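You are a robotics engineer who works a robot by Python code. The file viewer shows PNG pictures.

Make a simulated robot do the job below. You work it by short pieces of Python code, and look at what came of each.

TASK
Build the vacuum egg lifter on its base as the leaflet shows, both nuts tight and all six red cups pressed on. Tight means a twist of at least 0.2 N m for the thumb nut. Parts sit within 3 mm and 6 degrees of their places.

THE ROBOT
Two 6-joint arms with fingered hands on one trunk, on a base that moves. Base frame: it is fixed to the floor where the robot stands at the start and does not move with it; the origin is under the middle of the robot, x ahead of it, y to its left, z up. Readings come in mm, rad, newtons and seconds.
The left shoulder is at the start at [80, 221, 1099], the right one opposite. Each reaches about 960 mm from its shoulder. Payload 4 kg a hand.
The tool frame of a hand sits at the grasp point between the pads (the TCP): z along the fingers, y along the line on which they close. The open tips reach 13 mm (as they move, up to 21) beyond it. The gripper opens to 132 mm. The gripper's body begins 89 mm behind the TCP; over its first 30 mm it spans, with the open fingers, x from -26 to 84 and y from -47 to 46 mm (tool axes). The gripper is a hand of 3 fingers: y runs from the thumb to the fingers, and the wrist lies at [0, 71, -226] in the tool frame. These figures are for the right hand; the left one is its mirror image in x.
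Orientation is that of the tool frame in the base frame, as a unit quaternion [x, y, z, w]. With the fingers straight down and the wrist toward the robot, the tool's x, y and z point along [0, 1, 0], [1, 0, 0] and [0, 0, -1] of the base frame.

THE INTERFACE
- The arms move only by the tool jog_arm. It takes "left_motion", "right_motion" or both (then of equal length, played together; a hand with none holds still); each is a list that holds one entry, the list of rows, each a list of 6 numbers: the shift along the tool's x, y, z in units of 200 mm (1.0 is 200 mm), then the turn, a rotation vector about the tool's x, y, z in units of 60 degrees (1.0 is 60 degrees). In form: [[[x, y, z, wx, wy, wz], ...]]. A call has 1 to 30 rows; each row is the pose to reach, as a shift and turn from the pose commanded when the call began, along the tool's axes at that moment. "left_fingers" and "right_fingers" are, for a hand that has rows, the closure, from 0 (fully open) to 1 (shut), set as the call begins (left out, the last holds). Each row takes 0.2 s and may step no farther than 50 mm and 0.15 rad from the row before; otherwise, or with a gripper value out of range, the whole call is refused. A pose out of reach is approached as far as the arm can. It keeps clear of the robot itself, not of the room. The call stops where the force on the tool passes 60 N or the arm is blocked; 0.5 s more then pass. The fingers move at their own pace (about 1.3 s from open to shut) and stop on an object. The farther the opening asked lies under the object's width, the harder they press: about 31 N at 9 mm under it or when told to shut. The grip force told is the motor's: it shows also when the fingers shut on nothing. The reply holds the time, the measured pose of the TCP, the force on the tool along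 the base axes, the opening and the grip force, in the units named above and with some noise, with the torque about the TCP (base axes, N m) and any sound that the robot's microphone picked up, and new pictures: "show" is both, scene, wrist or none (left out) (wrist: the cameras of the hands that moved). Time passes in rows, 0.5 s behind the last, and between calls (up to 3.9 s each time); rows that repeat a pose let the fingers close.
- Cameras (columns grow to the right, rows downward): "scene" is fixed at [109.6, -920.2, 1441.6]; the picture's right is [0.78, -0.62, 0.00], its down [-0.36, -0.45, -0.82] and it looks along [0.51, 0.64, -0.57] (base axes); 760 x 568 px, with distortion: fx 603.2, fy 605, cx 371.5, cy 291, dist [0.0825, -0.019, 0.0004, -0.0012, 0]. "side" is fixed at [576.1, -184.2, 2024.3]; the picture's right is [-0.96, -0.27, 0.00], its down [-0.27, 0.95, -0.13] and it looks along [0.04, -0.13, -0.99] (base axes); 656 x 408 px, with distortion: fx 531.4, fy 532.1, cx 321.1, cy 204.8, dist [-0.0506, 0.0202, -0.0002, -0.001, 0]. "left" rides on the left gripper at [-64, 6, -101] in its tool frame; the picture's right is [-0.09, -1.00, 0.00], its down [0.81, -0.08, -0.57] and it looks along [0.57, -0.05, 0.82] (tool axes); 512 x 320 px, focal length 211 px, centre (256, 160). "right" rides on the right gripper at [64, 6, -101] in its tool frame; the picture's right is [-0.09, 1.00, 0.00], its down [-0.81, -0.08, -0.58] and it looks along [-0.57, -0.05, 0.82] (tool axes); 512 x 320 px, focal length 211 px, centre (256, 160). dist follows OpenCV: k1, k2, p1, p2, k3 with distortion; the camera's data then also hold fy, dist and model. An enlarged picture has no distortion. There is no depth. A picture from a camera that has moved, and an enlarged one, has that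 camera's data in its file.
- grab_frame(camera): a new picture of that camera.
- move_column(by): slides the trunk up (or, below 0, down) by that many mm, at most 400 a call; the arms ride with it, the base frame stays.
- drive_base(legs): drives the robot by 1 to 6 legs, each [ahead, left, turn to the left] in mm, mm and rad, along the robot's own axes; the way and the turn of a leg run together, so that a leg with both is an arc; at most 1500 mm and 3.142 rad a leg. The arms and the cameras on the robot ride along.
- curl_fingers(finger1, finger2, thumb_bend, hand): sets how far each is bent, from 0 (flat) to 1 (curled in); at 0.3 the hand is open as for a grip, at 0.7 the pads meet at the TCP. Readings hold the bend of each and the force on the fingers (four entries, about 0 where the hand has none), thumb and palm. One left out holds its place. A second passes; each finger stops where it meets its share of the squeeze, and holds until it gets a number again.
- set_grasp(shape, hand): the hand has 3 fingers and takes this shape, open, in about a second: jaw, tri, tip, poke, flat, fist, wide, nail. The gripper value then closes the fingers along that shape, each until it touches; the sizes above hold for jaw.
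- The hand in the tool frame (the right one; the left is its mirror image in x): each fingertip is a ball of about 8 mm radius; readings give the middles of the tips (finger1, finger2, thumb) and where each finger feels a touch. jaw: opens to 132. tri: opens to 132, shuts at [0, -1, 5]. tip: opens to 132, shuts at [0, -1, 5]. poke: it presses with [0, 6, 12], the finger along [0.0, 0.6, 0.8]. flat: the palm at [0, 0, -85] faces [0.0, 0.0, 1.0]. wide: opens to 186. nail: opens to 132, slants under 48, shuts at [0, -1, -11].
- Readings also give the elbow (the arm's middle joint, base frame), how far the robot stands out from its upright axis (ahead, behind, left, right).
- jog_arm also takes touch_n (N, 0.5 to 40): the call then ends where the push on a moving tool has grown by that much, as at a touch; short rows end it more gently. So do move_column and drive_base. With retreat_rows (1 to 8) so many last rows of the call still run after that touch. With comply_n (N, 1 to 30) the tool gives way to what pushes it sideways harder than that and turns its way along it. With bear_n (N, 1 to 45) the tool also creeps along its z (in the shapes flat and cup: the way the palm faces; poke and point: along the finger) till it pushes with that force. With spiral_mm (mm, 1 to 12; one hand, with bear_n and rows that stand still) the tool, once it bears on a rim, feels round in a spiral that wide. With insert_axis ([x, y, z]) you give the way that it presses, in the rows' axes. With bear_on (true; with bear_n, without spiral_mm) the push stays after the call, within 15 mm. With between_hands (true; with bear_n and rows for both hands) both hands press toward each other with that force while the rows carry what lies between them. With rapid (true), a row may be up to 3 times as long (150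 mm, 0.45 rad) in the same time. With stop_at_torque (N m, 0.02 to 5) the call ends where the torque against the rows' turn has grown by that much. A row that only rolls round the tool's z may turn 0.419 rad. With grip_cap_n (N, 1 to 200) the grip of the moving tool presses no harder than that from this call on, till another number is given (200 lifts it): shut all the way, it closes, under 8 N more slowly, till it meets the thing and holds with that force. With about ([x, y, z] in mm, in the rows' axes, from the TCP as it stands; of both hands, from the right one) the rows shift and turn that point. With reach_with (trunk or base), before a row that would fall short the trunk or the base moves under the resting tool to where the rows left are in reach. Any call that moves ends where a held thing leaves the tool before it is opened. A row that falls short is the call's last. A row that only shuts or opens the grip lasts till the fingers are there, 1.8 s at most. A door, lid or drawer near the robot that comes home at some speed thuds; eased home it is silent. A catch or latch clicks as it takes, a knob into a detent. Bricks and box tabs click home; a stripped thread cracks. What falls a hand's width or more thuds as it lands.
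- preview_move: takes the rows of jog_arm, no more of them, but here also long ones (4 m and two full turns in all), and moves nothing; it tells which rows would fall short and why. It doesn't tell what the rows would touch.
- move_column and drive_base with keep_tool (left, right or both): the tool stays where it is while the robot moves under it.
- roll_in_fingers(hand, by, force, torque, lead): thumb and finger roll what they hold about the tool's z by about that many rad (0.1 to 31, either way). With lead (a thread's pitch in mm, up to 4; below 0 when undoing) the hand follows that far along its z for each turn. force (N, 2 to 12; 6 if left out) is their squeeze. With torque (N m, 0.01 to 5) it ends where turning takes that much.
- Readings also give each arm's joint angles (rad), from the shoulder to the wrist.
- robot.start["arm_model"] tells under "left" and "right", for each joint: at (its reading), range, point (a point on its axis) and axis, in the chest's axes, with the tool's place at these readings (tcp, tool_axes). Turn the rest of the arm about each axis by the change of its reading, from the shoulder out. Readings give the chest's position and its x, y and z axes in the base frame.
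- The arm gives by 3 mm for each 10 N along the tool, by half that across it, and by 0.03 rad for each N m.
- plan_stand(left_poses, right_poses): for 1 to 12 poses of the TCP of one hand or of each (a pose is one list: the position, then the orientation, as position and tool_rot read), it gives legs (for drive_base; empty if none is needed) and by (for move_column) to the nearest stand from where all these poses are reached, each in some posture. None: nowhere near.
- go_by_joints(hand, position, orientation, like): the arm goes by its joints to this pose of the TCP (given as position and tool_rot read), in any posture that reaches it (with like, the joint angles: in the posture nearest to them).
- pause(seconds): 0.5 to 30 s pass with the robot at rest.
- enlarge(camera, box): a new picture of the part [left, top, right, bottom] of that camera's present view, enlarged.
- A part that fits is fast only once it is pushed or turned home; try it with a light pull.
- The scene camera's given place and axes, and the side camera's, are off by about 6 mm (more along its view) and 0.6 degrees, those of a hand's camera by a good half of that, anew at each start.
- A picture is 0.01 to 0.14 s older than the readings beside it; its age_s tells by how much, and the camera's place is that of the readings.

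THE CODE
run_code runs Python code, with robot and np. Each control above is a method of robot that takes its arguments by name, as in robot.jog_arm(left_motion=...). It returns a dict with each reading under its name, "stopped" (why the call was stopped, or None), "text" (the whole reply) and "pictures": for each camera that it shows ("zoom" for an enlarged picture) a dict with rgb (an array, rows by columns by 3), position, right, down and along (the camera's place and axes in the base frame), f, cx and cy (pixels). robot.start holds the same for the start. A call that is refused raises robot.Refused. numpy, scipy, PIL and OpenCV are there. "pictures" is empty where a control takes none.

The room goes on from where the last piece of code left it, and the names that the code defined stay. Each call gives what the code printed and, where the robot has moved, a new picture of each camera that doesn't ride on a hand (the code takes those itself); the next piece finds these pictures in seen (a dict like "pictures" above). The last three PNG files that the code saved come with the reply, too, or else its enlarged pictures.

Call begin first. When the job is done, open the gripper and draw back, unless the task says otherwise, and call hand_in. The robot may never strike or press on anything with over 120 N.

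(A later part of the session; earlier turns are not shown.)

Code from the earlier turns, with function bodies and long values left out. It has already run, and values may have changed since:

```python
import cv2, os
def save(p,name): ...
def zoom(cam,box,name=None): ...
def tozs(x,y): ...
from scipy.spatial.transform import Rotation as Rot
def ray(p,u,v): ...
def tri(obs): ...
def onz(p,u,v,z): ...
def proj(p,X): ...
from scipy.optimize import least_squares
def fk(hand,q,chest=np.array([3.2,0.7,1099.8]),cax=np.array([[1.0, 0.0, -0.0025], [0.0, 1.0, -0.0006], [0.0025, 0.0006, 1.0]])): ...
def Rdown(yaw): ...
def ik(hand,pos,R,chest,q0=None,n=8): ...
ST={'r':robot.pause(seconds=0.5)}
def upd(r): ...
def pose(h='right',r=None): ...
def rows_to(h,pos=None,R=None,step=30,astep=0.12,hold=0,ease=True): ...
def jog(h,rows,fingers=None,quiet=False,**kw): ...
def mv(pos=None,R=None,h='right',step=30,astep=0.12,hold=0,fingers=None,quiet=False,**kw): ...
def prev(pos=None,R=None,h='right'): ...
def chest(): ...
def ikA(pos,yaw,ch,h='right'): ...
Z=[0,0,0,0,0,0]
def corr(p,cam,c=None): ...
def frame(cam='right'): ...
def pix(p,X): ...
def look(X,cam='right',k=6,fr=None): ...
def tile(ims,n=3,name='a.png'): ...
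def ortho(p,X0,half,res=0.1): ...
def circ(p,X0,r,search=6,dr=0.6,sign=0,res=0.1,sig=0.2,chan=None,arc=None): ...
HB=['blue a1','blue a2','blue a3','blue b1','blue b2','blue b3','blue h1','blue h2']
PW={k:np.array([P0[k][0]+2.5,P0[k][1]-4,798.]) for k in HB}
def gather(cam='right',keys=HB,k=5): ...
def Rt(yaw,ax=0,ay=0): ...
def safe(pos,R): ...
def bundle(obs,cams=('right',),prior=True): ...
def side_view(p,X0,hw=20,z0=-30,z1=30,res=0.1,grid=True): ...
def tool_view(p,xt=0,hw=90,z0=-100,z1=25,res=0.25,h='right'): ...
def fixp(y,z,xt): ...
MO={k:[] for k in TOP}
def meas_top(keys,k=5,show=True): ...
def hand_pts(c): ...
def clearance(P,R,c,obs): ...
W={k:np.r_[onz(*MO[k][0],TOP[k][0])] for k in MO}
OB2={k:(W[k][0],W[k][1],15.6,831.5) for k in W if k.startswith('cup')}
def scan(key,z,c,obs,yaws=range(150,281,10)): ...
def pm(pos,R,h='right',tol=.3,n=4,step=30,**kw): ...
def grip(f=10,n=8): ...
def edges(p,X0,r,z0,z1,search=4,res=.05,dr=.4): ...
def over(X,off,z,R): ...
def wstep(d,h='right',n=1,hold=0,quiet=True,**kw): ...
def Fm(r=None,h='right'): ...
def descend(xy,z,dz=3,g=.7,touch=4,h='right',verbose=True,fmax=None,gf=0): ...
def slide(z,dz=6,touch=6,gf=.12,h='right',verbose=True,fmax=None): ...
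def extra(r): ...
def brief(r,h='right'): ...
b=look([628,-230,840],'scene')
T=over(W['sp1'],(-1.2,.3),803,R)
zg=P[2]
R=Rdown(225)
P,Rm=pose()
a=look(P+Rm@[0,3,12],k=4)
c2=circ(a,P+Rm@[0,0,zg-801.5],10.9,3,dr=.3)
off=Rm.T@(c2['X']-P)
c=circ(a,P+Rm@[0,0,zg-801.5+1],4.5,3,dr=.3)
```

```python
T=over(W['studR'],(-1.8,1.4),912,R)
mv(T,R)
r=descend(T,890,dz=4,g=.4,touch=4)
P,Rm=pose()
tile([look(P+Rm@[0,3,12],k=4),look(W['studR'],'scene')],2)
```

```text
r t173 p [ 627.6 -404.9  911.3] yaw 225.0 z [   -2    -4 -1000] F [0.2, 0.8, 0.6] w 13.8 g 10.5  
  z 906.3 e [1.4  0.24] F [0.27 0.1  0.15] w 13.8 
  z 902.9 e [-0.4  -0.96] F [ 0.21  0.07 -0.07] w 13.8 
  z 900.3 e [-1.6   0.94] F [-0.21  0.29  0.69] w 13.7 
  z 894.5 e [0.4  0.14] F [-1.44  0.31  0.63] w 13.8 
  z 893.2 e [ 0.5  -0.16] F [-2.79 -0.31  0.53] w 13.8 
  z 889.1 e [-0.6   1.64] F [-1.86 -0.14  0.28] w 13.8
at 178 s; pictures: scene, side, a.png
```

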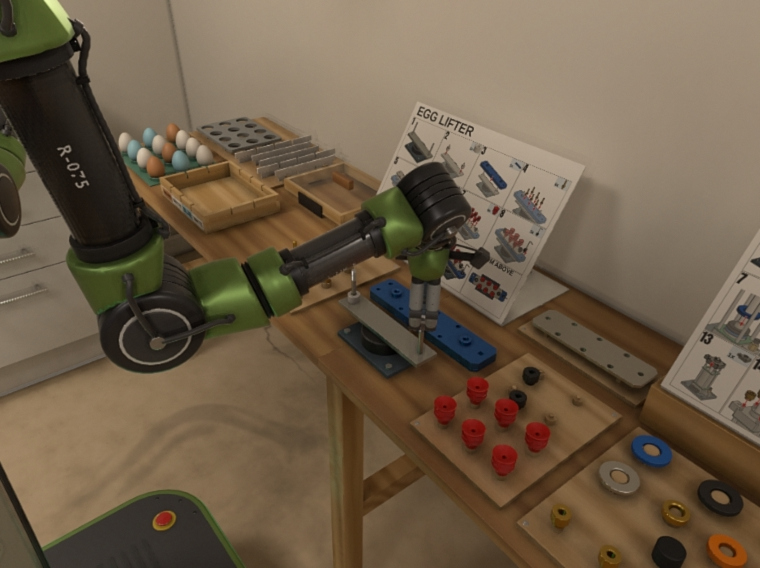

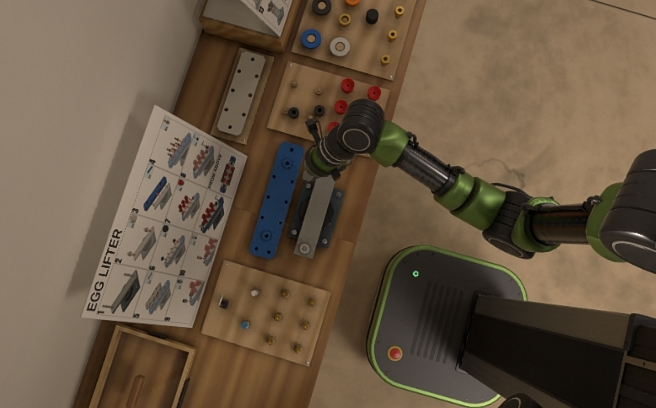

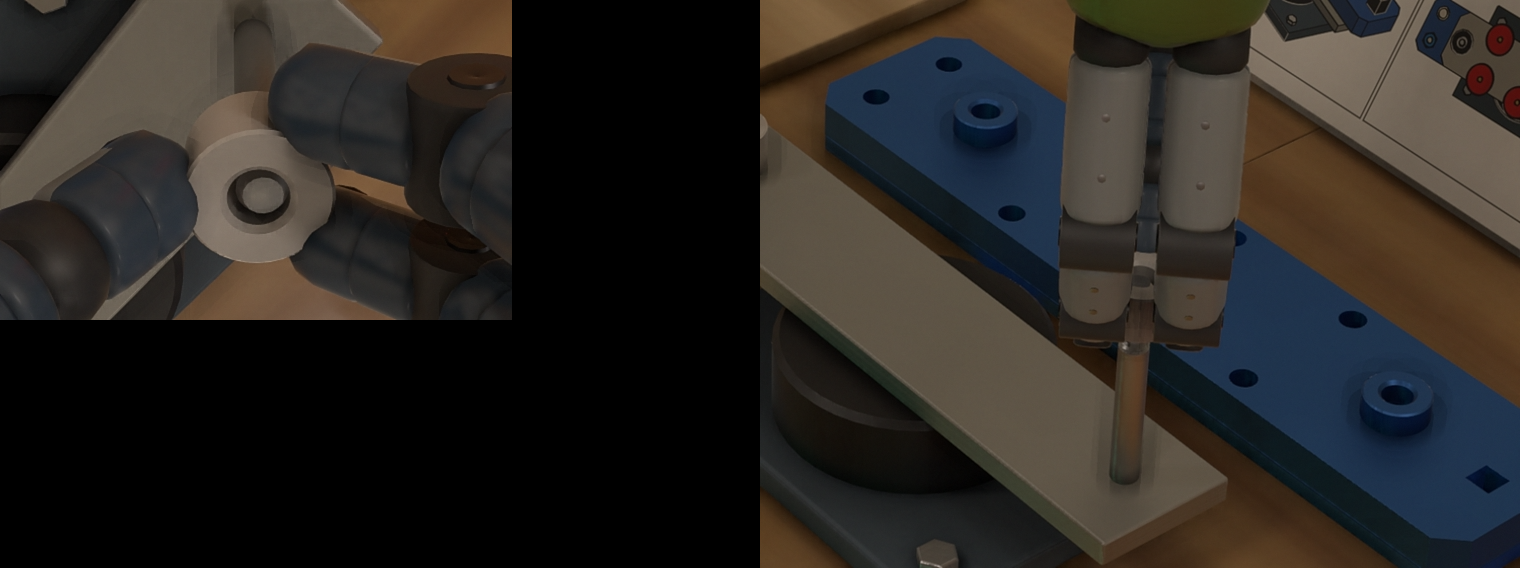

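```python
slide(845,dz=9,verbose=False);slide(835,dz=3,touch=3)
wstep([0,0,1.]);jog('right',[Z]*3,fingers=.77)
P,_=pose();mv([P[0],P[1],930],R,step=15)
mv([640,-400,940],Rdown(200),fingers=.1)
r=upd(robot.drive_base(legs=[[0,190,0]],keep_tool='right'));brief(r);print(r['robot x, y, heading'],r['chest position'])
print(ikA([722,-324,795],180,chest()),ikA([627,-318,910],179,chest()))
def grid_ortho(p,X0,half,res=.2,step=10):
    im,n,res=ortho(p,np.array(X0,float),half,res);im=(255*(im/255.)**.7).astype(np.uint8)
    for x in range(int(np.ceil((X0[0]-half)/step))*step,int(X0[0]+half)+1,step):
        v=int(round(n-(x-X0[0])/res));cv2.putText(im,str(x),(2,v+4),0,.4,(0,255,0),1)
        for y in range(int(np.ceil((X0[1]-half)/step))*step,int(X0[1]+half)+1,step):
            u=int(round(n-(y-X0[1])/res));cv2.circle(im,(u,v),1,(0,255,0),-1)
    for y in range(int(np.ceil((X0[1]-half)/step))*step,int(X0[1]+half)+1,step):
        u=int(round(n-(y-X0[1])/res));cv2.putText(im,str(y),(u-18,12),0,.35,(0,255,0),1)
    return im
mv([680,-330,940],Rdown(182),hold=2)
a=look([690,-322,800],k=2.5)
tile([grid_ortho(a,[690,-322,799],75),grid_ortho(a,[690,-322,814],75)],2)
save(side_view(look([660,-322,800],'scene',4),[627,-318,800],70,-60,50,res=.2),'b.png')
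```

```text
[ 626.  -406.   841.7] F [ 0.27 -0.29 -0.21] w 14.0 
   [ 626.6 -406.1  837.9] F [0.31 0.13 0.32] w 14.0 
   [ 626.  -405.5  837.1] F [-0.39 -0.05  2.12] w 14.0 
r t187 p [ 626.3 -405.6  837.2] yaw 225.0 z [   -2    -4 -1000] F [-1.8, -0.2, -0.3] w 14.1 g 10.1 STOP:stopped in row 3 (right hand): the force on the tool changed by as much as was asked; the commanded pose now lies on the row's lin 
   [ 626.3 -405.6  837.2] F [-1.8 -0.2 -0.3] w 14.1 
r t190 p [ 626.6 -405.6  837.3] yaw 225.0 z [   -2    -4 -1000] F [-0.13, -0.33, 0.22] w 31.6 g 0.0  
r t191 p [ 625.5 -404.9  931.3] yaw 225.0 z [   -2    -4 -1000] F [-0.6, 0.6, 0.3] w 31.6 g 0.1  
r t193 p [ 642.3 -401.8  938.9] yaw 200.0 z [    3     0 -1000] F [-0.3, 0.7, -0.2] w 118.6 g 0.0  
r t197 p [ 642.3 -400.4  938.9] yaw 200.0 z [    1     4 -1000] F [0.0, 0.3, -0.2] w 118.6 g 0.1  
[124.9, 57.8, -0.001] [127.3, 52.1, 1426.4]
[ 0.33  0.26  0.    1.27  0.28 -0.88  2.7 ] [ 0.4   0.03  0.    1.9   0.25 -1.27  2.77]
r t198 p [ 679.4 -332.8  939.3] yaw 181.9 z [    0     0 -1000] F [0.91, -0.14, 0.02] w 118.6 g 0.0
at 198 s; pictures: scene, side, a.png, b.png
```

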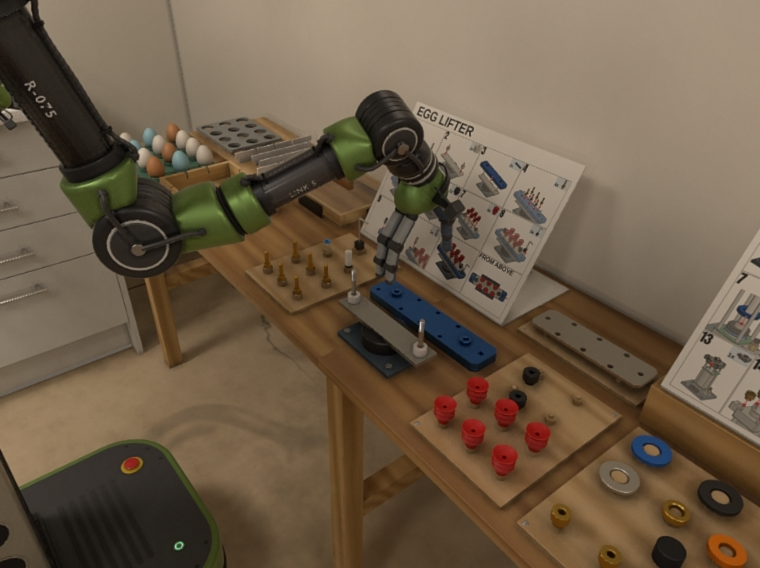

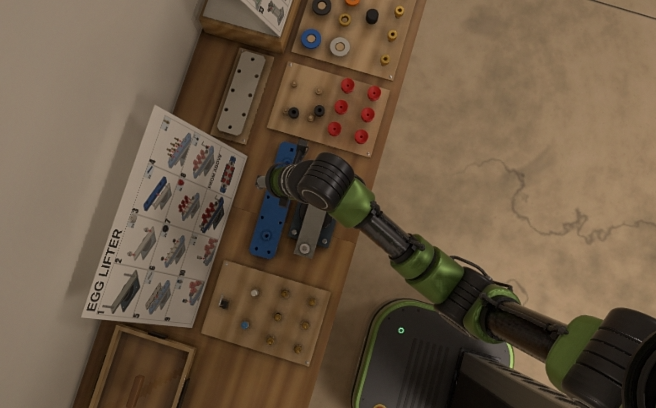

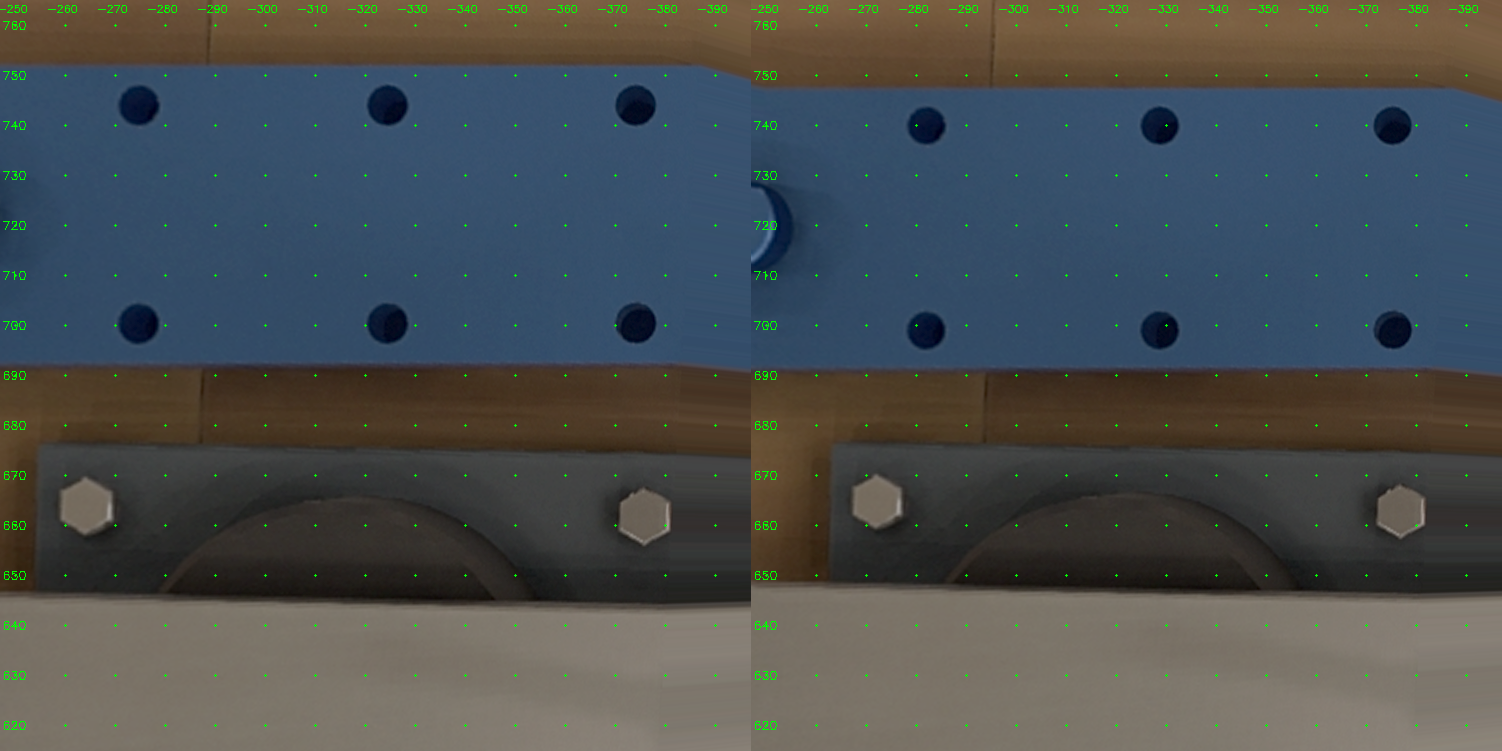

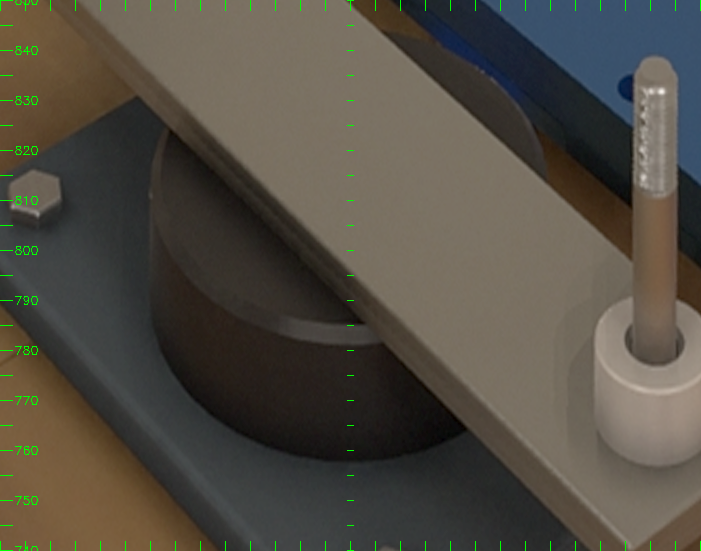

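```python
R=Rdown(180)
OB1={'ped':(627,-318.5,40,812.5),'bolt':(663,-376,6,793),'studR':(625.7,-406.4,4,888),'spR':(625.7,-406.4,11,837)}
print(clearance([723,-360,799.5],R,.47,OB1),clearance([741,-324.5,797],R,.47,OB1))
mv([724,-360,860],R,fingers=.47,hold=1)
r=descend([724,-360],799.5,dz=12,g=.4,touch=4)
tile([look([690,-360,799],k=2),look([690,-360,799],'scene',5)],2)
```

```text
(np.float64(3.4), 'ped') (np.float64(11.8), 'ped')
r t200 p [ 724.5 -358.1  862.1] yaw 180.2 z [    0    -6 -1000] F [-0.2, 0.0, -0.2] w 68.5 g 0.0  
  z 849.0 e [-1.1  0.4] F [-0.09 -0.06 -0.25] w 69.8 
  z 836.5 e [0.1 1.5] F [ 0.43  0.16 -0.24] w 69.8 
  z 825.6 e [0.5 1.1] F [ 0.25 -0.22 -0.25] w 69.8 
  z 812.4 e [ 1.4 -0.1] F [ 0.17 -0.04 -0.03] w 69.8 
  z 802.0 e [-0.5  2. ] F [ 0.01 -0.1  -0.04] w 69.8 
  z 798.9 e [1.1 0.5] F [0.97 0.09 0.73] w 69.7
at 207 s; pictures: scene, side, a.png
```

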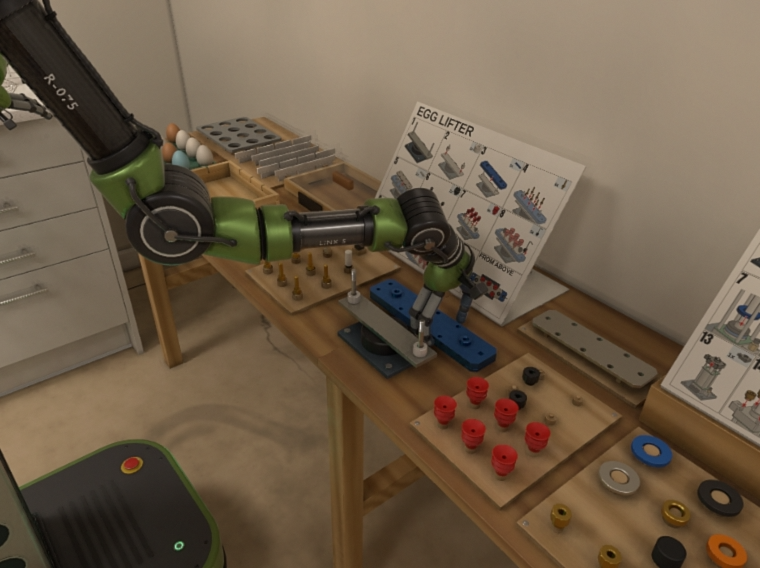

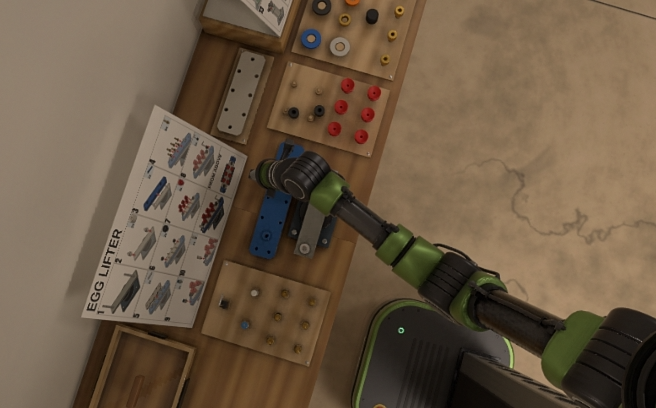

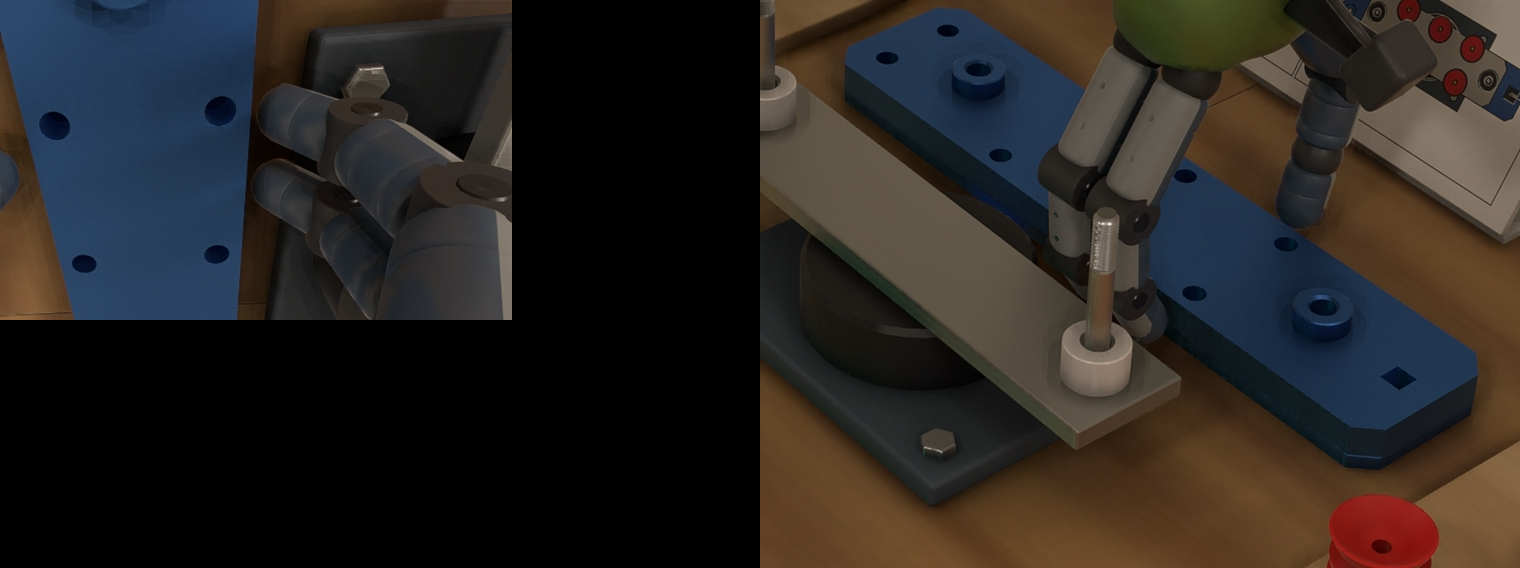

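```python
r=grip(20,6)
wstep([16,0,0],n=8,hold=2,touch_n=10,quiet=False)
jog('right',[Z]*3,fingers=.47)
P,_=pose();mv(P+[0,0,40],R,step=15)
mv([740,-325,850],R,hold=2)
fr=frame();HH={}
for k in HB[:6]:
    X=PW[k]+[15,0,0];X[2]=799.3;z=look(X,k=5,fr=fr)
    if z is None: continue
    c=circ(z,X,4.05,6,dr=.3,sign=1);print(k,c['X'],c['r'],c['inl']);HH[k]=c['X']
tile([fr,look([740,-325,799],'scene',4)],2)
```

```text
r t209 p [ 724.2 -360.   798.3] yaw 180.1 z [   -3    -6 -1000] F [-0.47, -0.07, 0.13] w 55.1 g 20.2  
[[12.8, 36.9, 5.5], [-11.7, 37.6, 4.6], [0.0, -34.0, 4.3]] [10.2, 9.8, 0.0, 0.1, 19.1, 0.0] [('right_touch', [[12.2, 32.8, 4.5], [-12.3, 32.2, 4.5], [0.3, -28.1, 4.2]])]
r t211 p [ 740.7 -359.1  797.3] yaw 180.3 z [   -1    -4 -1000] F [-1.62, 0.16, -0.09] w 55.1 g 19.8  
r t213 p [ 741.  -359.1  797.4] yaw 180.1 z [    1    -7 -1000] F [-0.58, -0.12, -0.01] w 71.2 g 0.1  
r t214 p [ 740.1 -359.9  839. ] yaw 180.2 z [   -1     7 -1000] F [-0.2, 0.4, -0.8] w 71.2 g 0.0  
r t215 p [ 742.1 -324.1  850.7] yaw 180.1 z [   -1    -7 -1000] F [-0.31, 0.31, 0.02] w 71.2 g 0.0  
blue a1 [ 715.95 -274.36  799.3 ] 4.084028776966276 1.0
blue a2 [ 716.4  -324.23  799.3 ] 4.087635045540564 1.0
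blue a3 [ 716.82 -373.88  799.3 ] 4.078420389716564 0.9666666666666667
blue b1 [ 759.7  -274.18  799.3 ] 4.062671302235868 1.0
blue b2 [ 760.03 -323.99  799.3 ] 4.078580640004937 1.0
blue b3 [ 760.37 -373.55  799.3 ] 4.0635705383567915 1.0
at 215 s; pictures: scene, side, a.png
```

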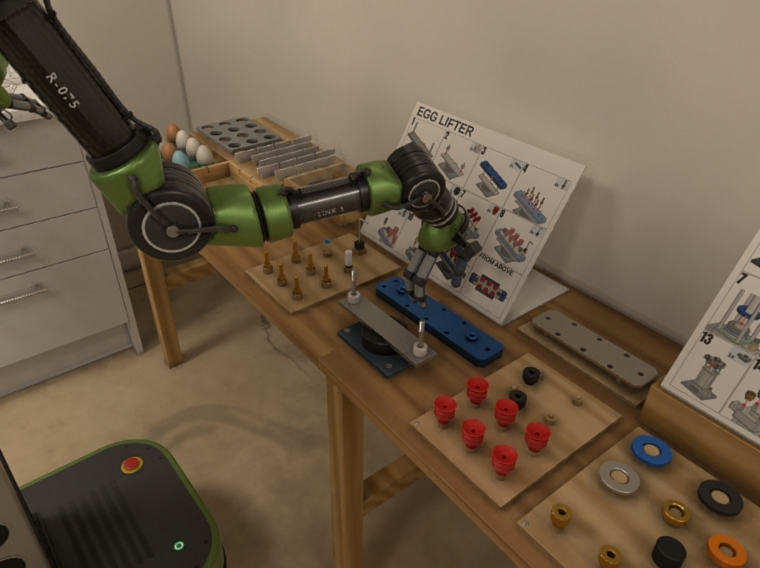

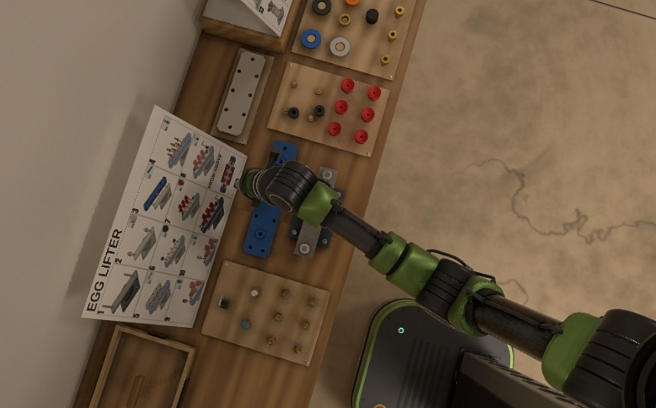

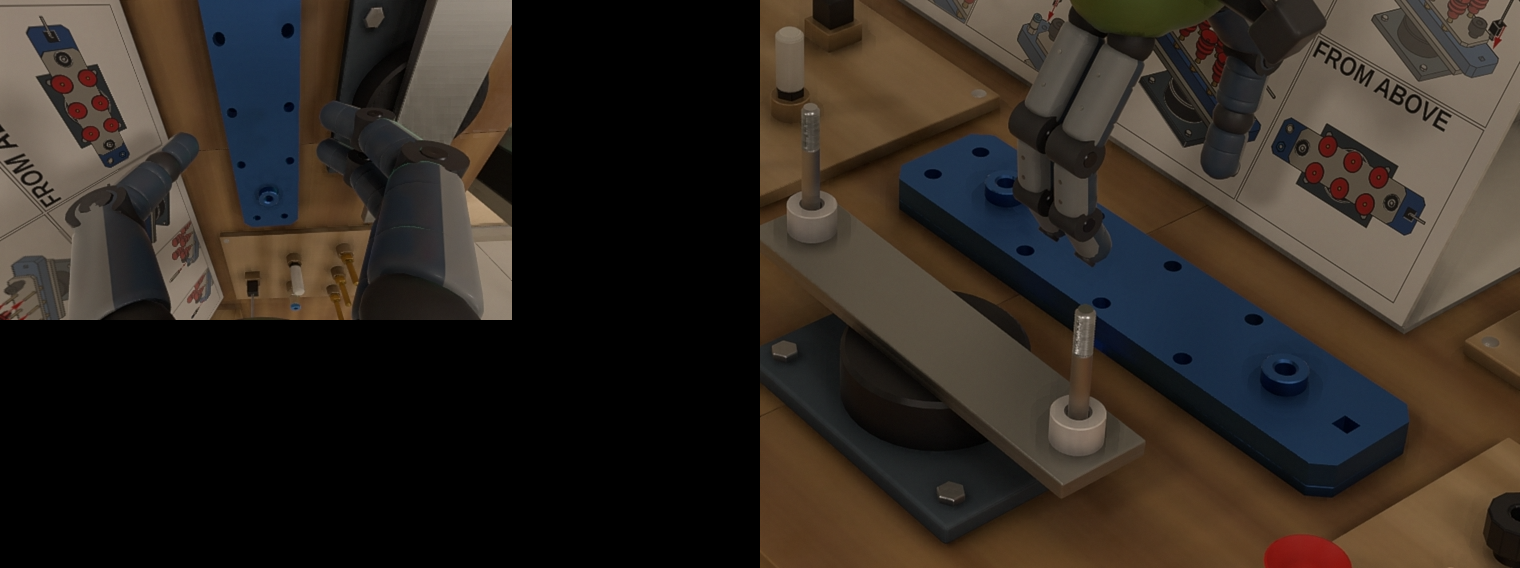

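```python
R=Rdown(180.4)
mv([739,-325.3,830],R)
r=descend([739,-325.3],797.5,dz=12,g=.4,touch=4)
r=grip(30,6)
Pg,Rg=pose()
wstep([0,0,25],n=5,hold=3,quiet=False);print(ST['r']['right_torque'])
tile([frame(),look([740,-325,815],'scene',3.5)],2)
```

```text
r t215 p [ 738.  -325.5  828.6] yaw 180.2 z [    3     3 -1000] F [0.5, -0.6, 0.3] w 71.2 g 0.1  
  z 816.3 e [-1.7  1.7] F [ 0.29 -0.1  -0.38] w 71.2 
  z 805.1 e [0.  0.2] F [ 0.09  0.   -0.06] w 71.2 
  z 797.1 e [-0.5  0. ] F [0.41 0.22 0.  ] w 71.2 
r t220 p [ 739.3 -325.6  795.2] yaw 180.2 z [    1     1 -1000] F [0.95, 0.18, 0.0] w 53.8 g 30.2  
[[12.0, 36.0, 4.6], [-11.7, 36.0, 4.3], [-0.1, -35.1, 3.8]] [15.2, 15.2, 0.1, 0.0, 31.9, 0.1] [('right_touch', [[11.1, 30.9, 4.3], [-12.4, 31.1, 4.6], [0.8, -29.4, 4.6]])]
r t222 p [ 739.  -325.8  821.6] yaw 180.2 z [    3     3 -1000] F [0.11, -0.1, -6.22] w 53.8 g 29.8  
[0.01, -0.02, 0.0]
at 222 s; pictures: scene, side, a.png
```

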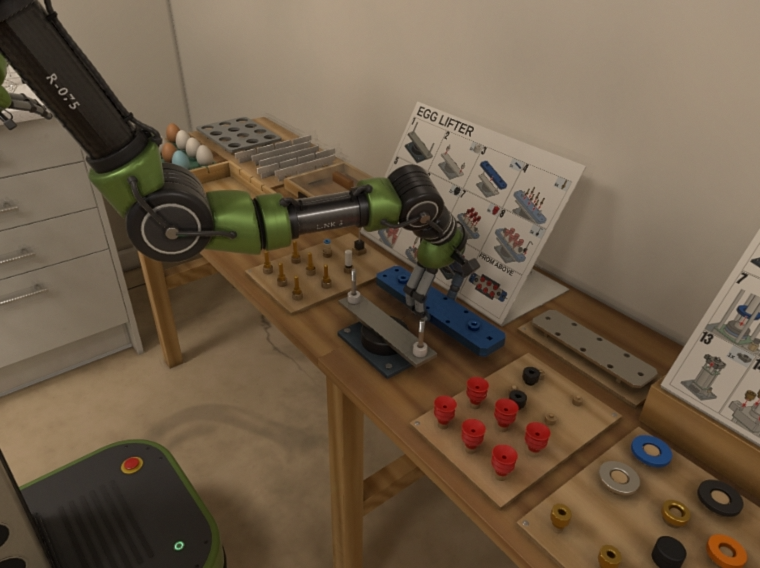

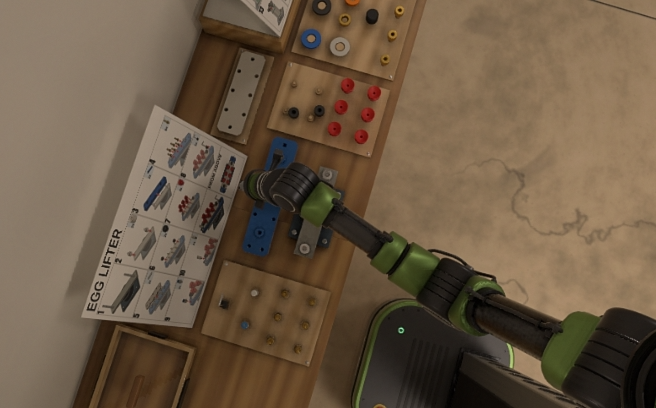

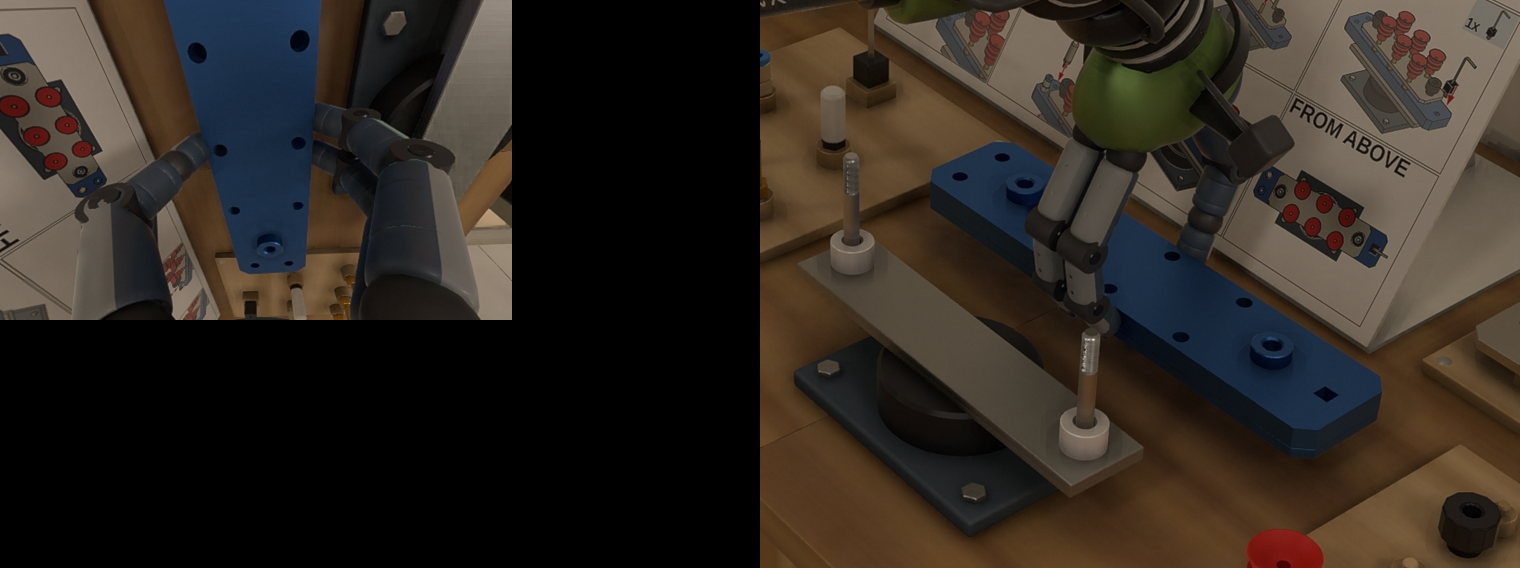

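```python
# studs as the fixed cameras see them
def stud_fixed(k):
    o=[]
    for cam in('scene','side'):
        z=look(W[k],cam);c=circ(z,W[k],2.9,3,dr=.3);print(k,cam,c['X'],round(c['r'],2),c['inl']);o.append(c)
    return o
SF={k:stud_fixed(k) for k in('studL','studR')}
tile([c['vis'] for k in SF for c in SF[k]],4,'b.png')
mv([735,-325,925],R,step=15)
R=Rdown(179.3)
mv([627.5,-319.8,925],R,step=15)
mv([627.5,-319.8,908],R,step=8,hold=2)
ctr=np.mean([PW[k] for k in HB[:6]],0)
MB={k:np.r_[(PW[k]-ctr)[:2],0] for k in HB}
MB['bossL']=np.array([0,87.7,8]);MB['bossR']=np.array([0,-87.7,8])
RB={k:4.05 for k in HB};RB['bossL']=RB['bossR']=4.5
def obs_model(M,RR,c0,R0,cams=('right','scene','side'),search=4,sign=1,minl=.75,k=6):
    out=[];vis=[]
    for cam in cams:
        fr=frame(cam) if cam in('right','left') else None
        for key in M:
            X=c0+R0@M[key];z=look(X,cam,k,fr)
            if z is None: continue
            c=circ(z,X,RR[key],search,dr=.3,sign=sign)
            if c['inl']>minl and abs(c['r']-RR[key])<.35: out.append((cam,key,z,c['uv'],c['X']));vis.append(c['vis'])
    return out,vis
def fit_pose(M,ob,c0,R0,cams=None):
    ob=[o for o in ob if cams is None or o[0] in cams]
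    def res(x):
        Rr=Rot.from_rotvec(x[3:]).as_matrix()@R0;out=[]
        for cam,key,z,uv,_ in ob:
            X=c0+x[:3]+Rr@M[key];out.append((proj(z,X)-uv)*((X-z['position'])@z['along'])/z['f'])
        return np.concatenate(out+[x[:3]*.01,x[3:]*.5])
    s=least_squares(res,np.zeros(6),loss='soft_l1',f_scale=.3,x_scale=[1,1,1,.01,.01,.01])
    return c0+s.x[:3],Rot.from_rotvec(s.x[3:]).as_matrix()@R0,np.sqrt(np.mean(s.fun[:-6]**2)),len(ob)
P,Rm=pose();c0=np.array([627,-318.5,P[2]+3]);R0=Rot.from_euler('z',-.8,degrees=True).as_matrix()
ob,vis=obs_model(MB,RB,c0,R0)
print([(o[0],o[1]) for o in ob])
for cams in(['right'],['scene','side'],['scene']):
    c,Rr,e,n=fit_pose(MB,ob,c0,R0,cams);print(cams,c,Rot.from_matrix(Rr).as_euler('xyz',degrees=True),e,n,c+Rr@[0,87.7,-19],c+Rr@[0,-87.7,-19])
tile([look([627,-318,895],'scene',3.5),look([627,-318,895],'side',3)],2)
```

```text
studL scene [ 629.64 -229.9   888.  ] 3.01 0.9333333333333333
studL side [ 625.52 -230.95  888.  ] 3.03 0.4111111111111111
studR scene [ 625.5  -405.56  888.  ] 2.96 0.7555555555555555
studR side [ 624.38 -405.96  888.  ] 3.3 0.4888888888888889
r t224 p [ 734.2 -324.3  925.4] yaw 180.5 z [   -1     7 -1000] F [0.7, 0.0, -6.2] w 53.7 g 29.8  
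r t226 p [ 628.9 -321.3  925.7] yaw 179.2 z [   -1    -4 -1000] F [0.3, -0.3, -6.8] w 53.7 g 29.8  
r t228 p [ 627.2 -320.   905.5] yaw 179.4 z [   -3    -3 -1000] F [-0.13, -0.39, -6.13] w 53.8 g 29.7  
[('right', 'blue a1'), ('right', 'blue a2'), ('right', 'blue a3'), ('right', 'blue b1'), ('right', 'blue b2'), ('right', 'blue b3'), ('right', 'blue h1'), ('right', 'blue h2'), ('right', 'bossL'), ('scene', 'blue a2'), ('scene', 'blue a3'), ('scene', 'blue b1'), ('scene', 'blue b2'), ('scene', 'blue b3'), ('scene', 'blue h1'), ('scene', 'blue h2'), ('scene', 'bossR'), ('side', 'blue a1'), ('side', 'blue b1'), ('side', 'blue h1'), ('side', 'blue h2')]
['right'] [ 626.58 -319.94  908.43] [ 0.43  0.23 -0.28] 0.22857885125168384 9 [ 626.93 -232.1   890.09] [ 626.07 -407.49  888.78]
['scene', 'side'] [ 626.21 -319.17  909.06] [ 0.45  0.3  -0.11] 0.30389121633576754 12 [ 626.29 -231.32  890.75] [ 625.95 -406.72  889.37]
['scene'] [ 626.36 -319.31  909.09] [ 0.38  0.21 -0.32] 0.11983020437186456 8 [ 626.78 -231.49  890.67] [ 625.79 -406.88  889.51]
at 228 s; pictures: scene, side, b.png, a.png
```

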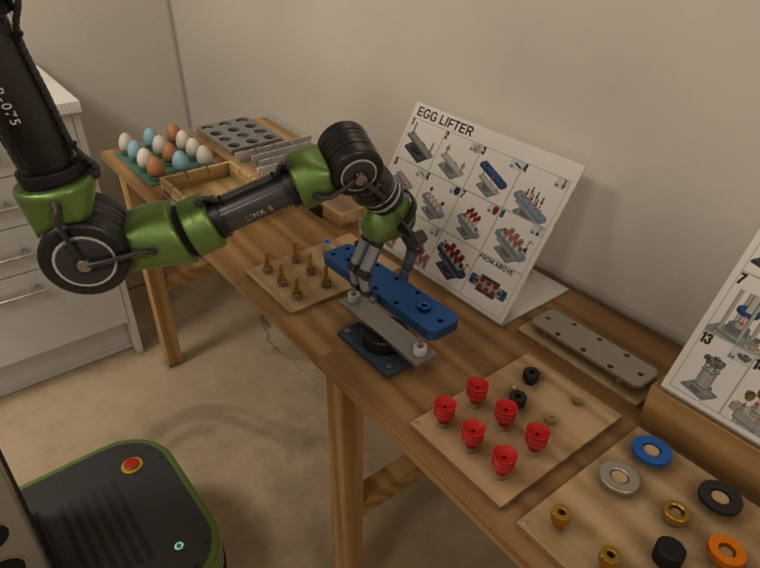

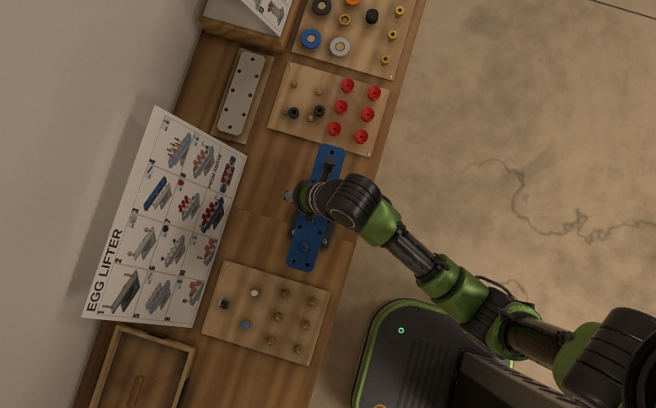

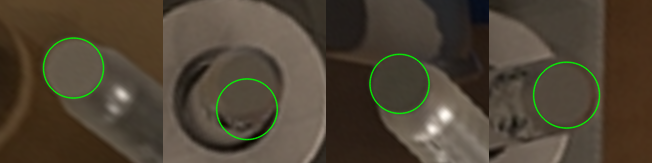

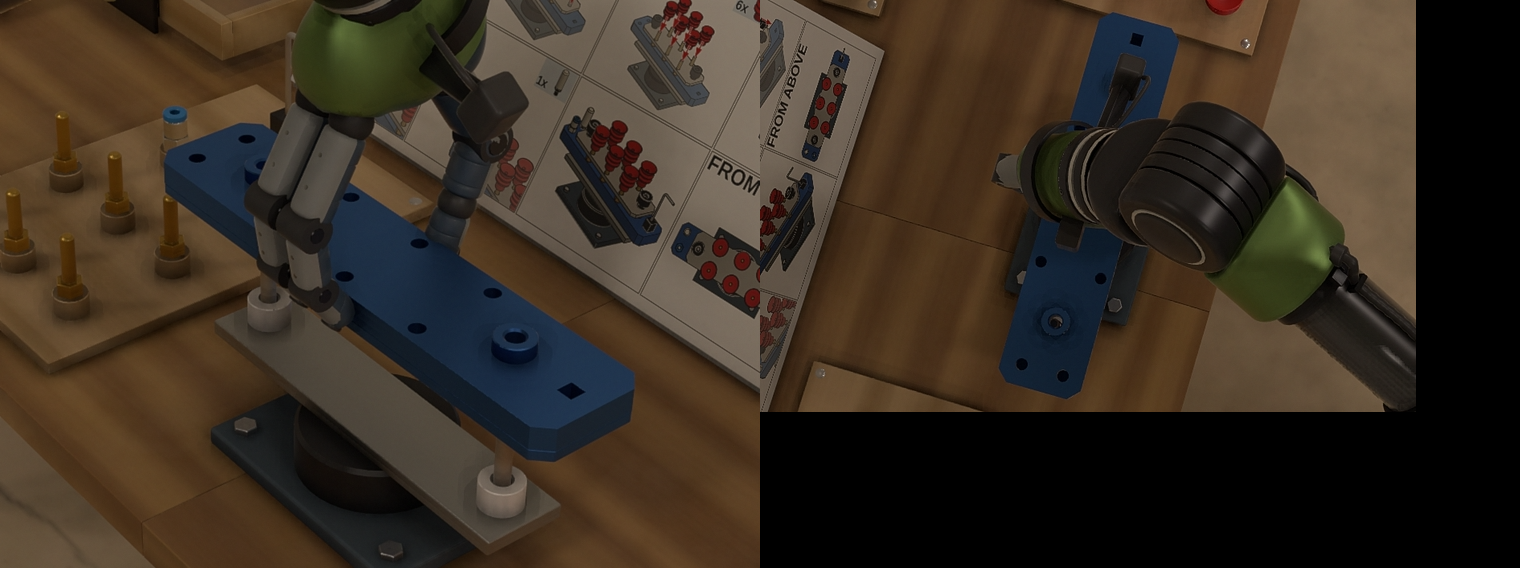

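```python
SL=np.array([628.6,-230.6]);SR=np.array([625.7,-406.2])
def bar_err(M,RR,c0,R0,zb,cams=('right','scene')):
    ob,vis=obs_model(M,RR,c0,R0,cams)
    c,Rr,e,n=fit_pose(M,ob,c0,R0)
    L=c+Rr@[0,87.7,zb];Rt_=c+Rr@[0,-87.7,zb]
    print('fit',c,Rot.from_matrix(Rr).as_euler('xyz',degrees=True),'rms %.2f'%e,n,'errL',L[:2]-SL,'errR',Rt_[:2]-SR,'z',round(L[2],1),round(Rt_[2],1))
    return c,Rr
Rgoal=Rot.from_euler('z',-np.arctan2(SL[0]-SR[0],SL[1]-SR[1])).as_matrix()
def trim(c,Rr,dz=0,g=1,zb=-19,**kw):
    P,Rm=pose();dR=Rot.from_rotvec(g*Rot.from_matrix(Rgoal@Rr.T).as_rotvec()).as_matrix()
    b=c+Rr@[0,0,zb];d=np.r_[g*((SL+SR)/2-b[:2]),dz]
    return mv(b+d+dR@(P-b),dR@Rm,hold=2,**kw)
c,Rr,e,n=fit_pose(MB,ob,c0,R0,['right','scene'])
trim(c,Rr,dz=1,g=.6)
c,Rr=bar_err(MB,RB,c,Rr,-19)
```

```text
r t228 p [ 627.4 -319.4  907.6] yaw 178.9 z [    1   -10 -1000] F [0.09, 0.28, -6.56] w 53.8 g 29.8  
fit [ 626.51 -319.05  911.08] [ 0.08  0.09 -0.74] rms 0.26 16 errL [-0.99 -0.73] errR [-0.36 -0.52] z 892.2 892.0
at 228 s; pictures: scene, side, 492_zoom.png, 493_zoom.png, 494_zoom.png
```

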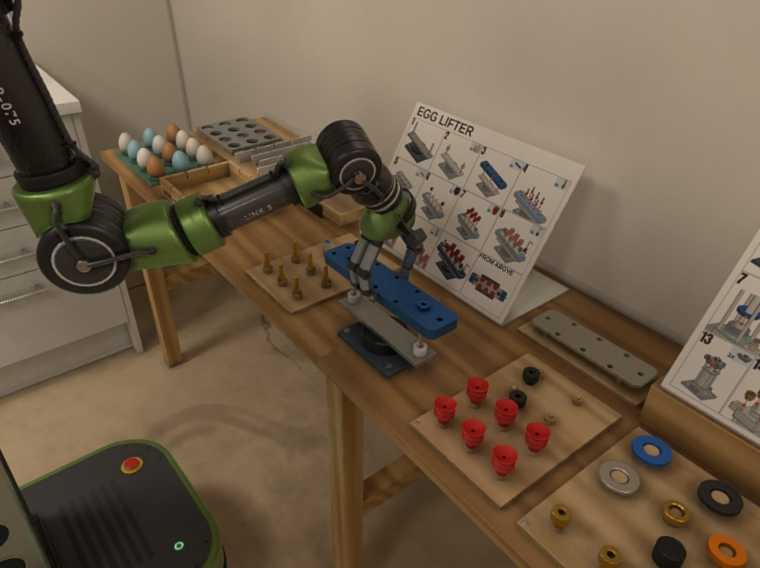

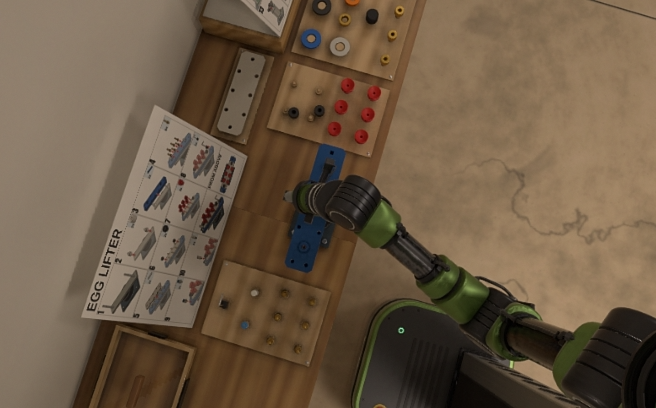

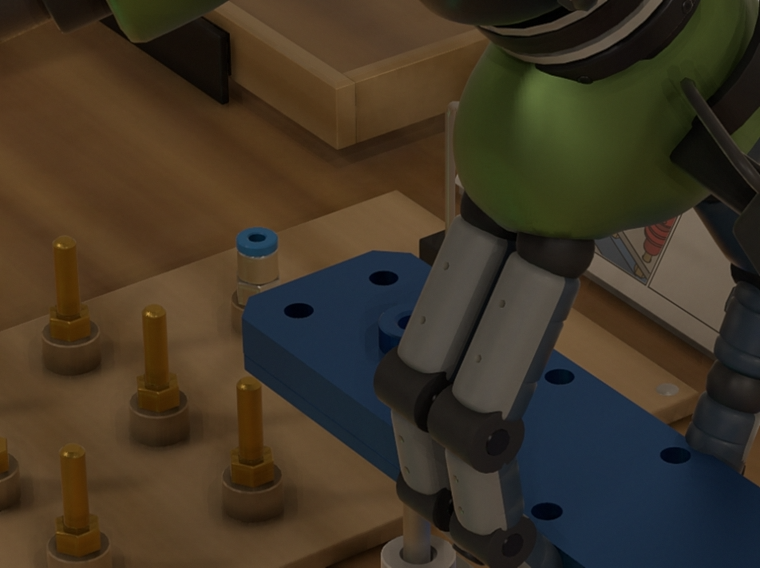

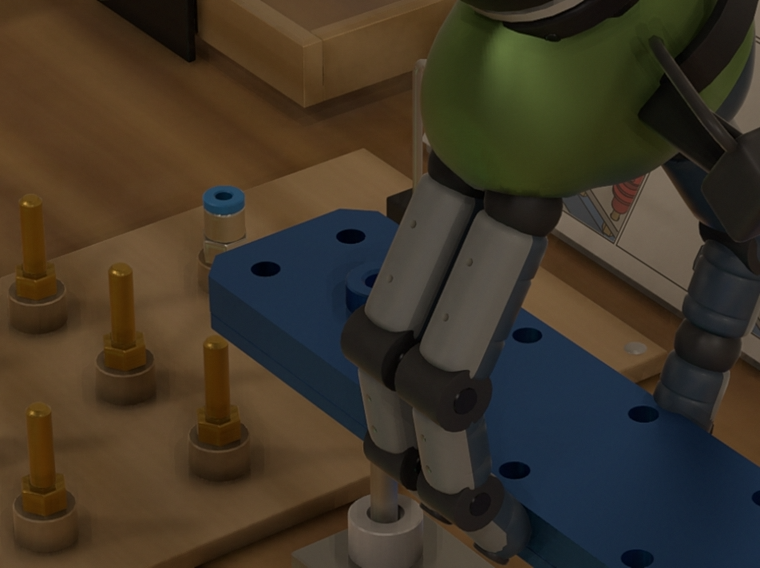

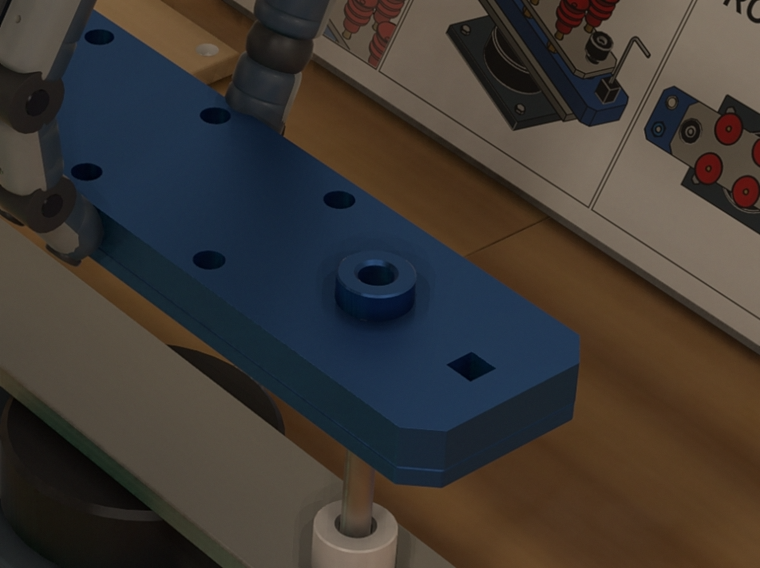

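```python
P,Rm=pose();T=P+[.6,.6,0]
for i in range(5):
    P,_=pose();r=wstep([*(.3*(T-P)[:2]),-2.5],hold=2,touch_n=5);P,_=pose()
    print(P,Fm(),r['right_torque'])
    if r['stopped'] or Fm()[2]>-1: break
P,Rm=pose();c,Rr=bar_err(MB,RB,np.r_[c[:2],P[2]+3.5],Rr,-19)
tile([look([627,-318,895],'scene',3.5),look([628,-230,895],'side',6)],2)
```

```text
[ 627.3 -319.1  906.3] [-0.33  0.   -5.9 ] [0.01, -0.01, -0.01]
[ 627.7 -319.5  902.5] [ 0.19 -0.17 -5.91] [0.01, 0.0, -0.03]
[ 627.2 -319.8  901.5] [-0.54  0.28 -5.95] [-0.03, -0.01, -0.03]
[ 628.2 -318.3  900.2] [-0.34  0.26 -5.42] [-0.04, 0.03, -0.05]
[ 627.8 -318.6  897.3] [-0.8  -0.24 -5.31] [-0.09, 0.03, -0.06]
fit [ 627.28 -317.48  898.08] [-3.67  1.   -0.9 ] rms 0.25 6 errL [-0.39 -0.58] errR [-0.05 -0.01] z 873.5 884.7
at 232 s; pictures: scene, side, a.png
```

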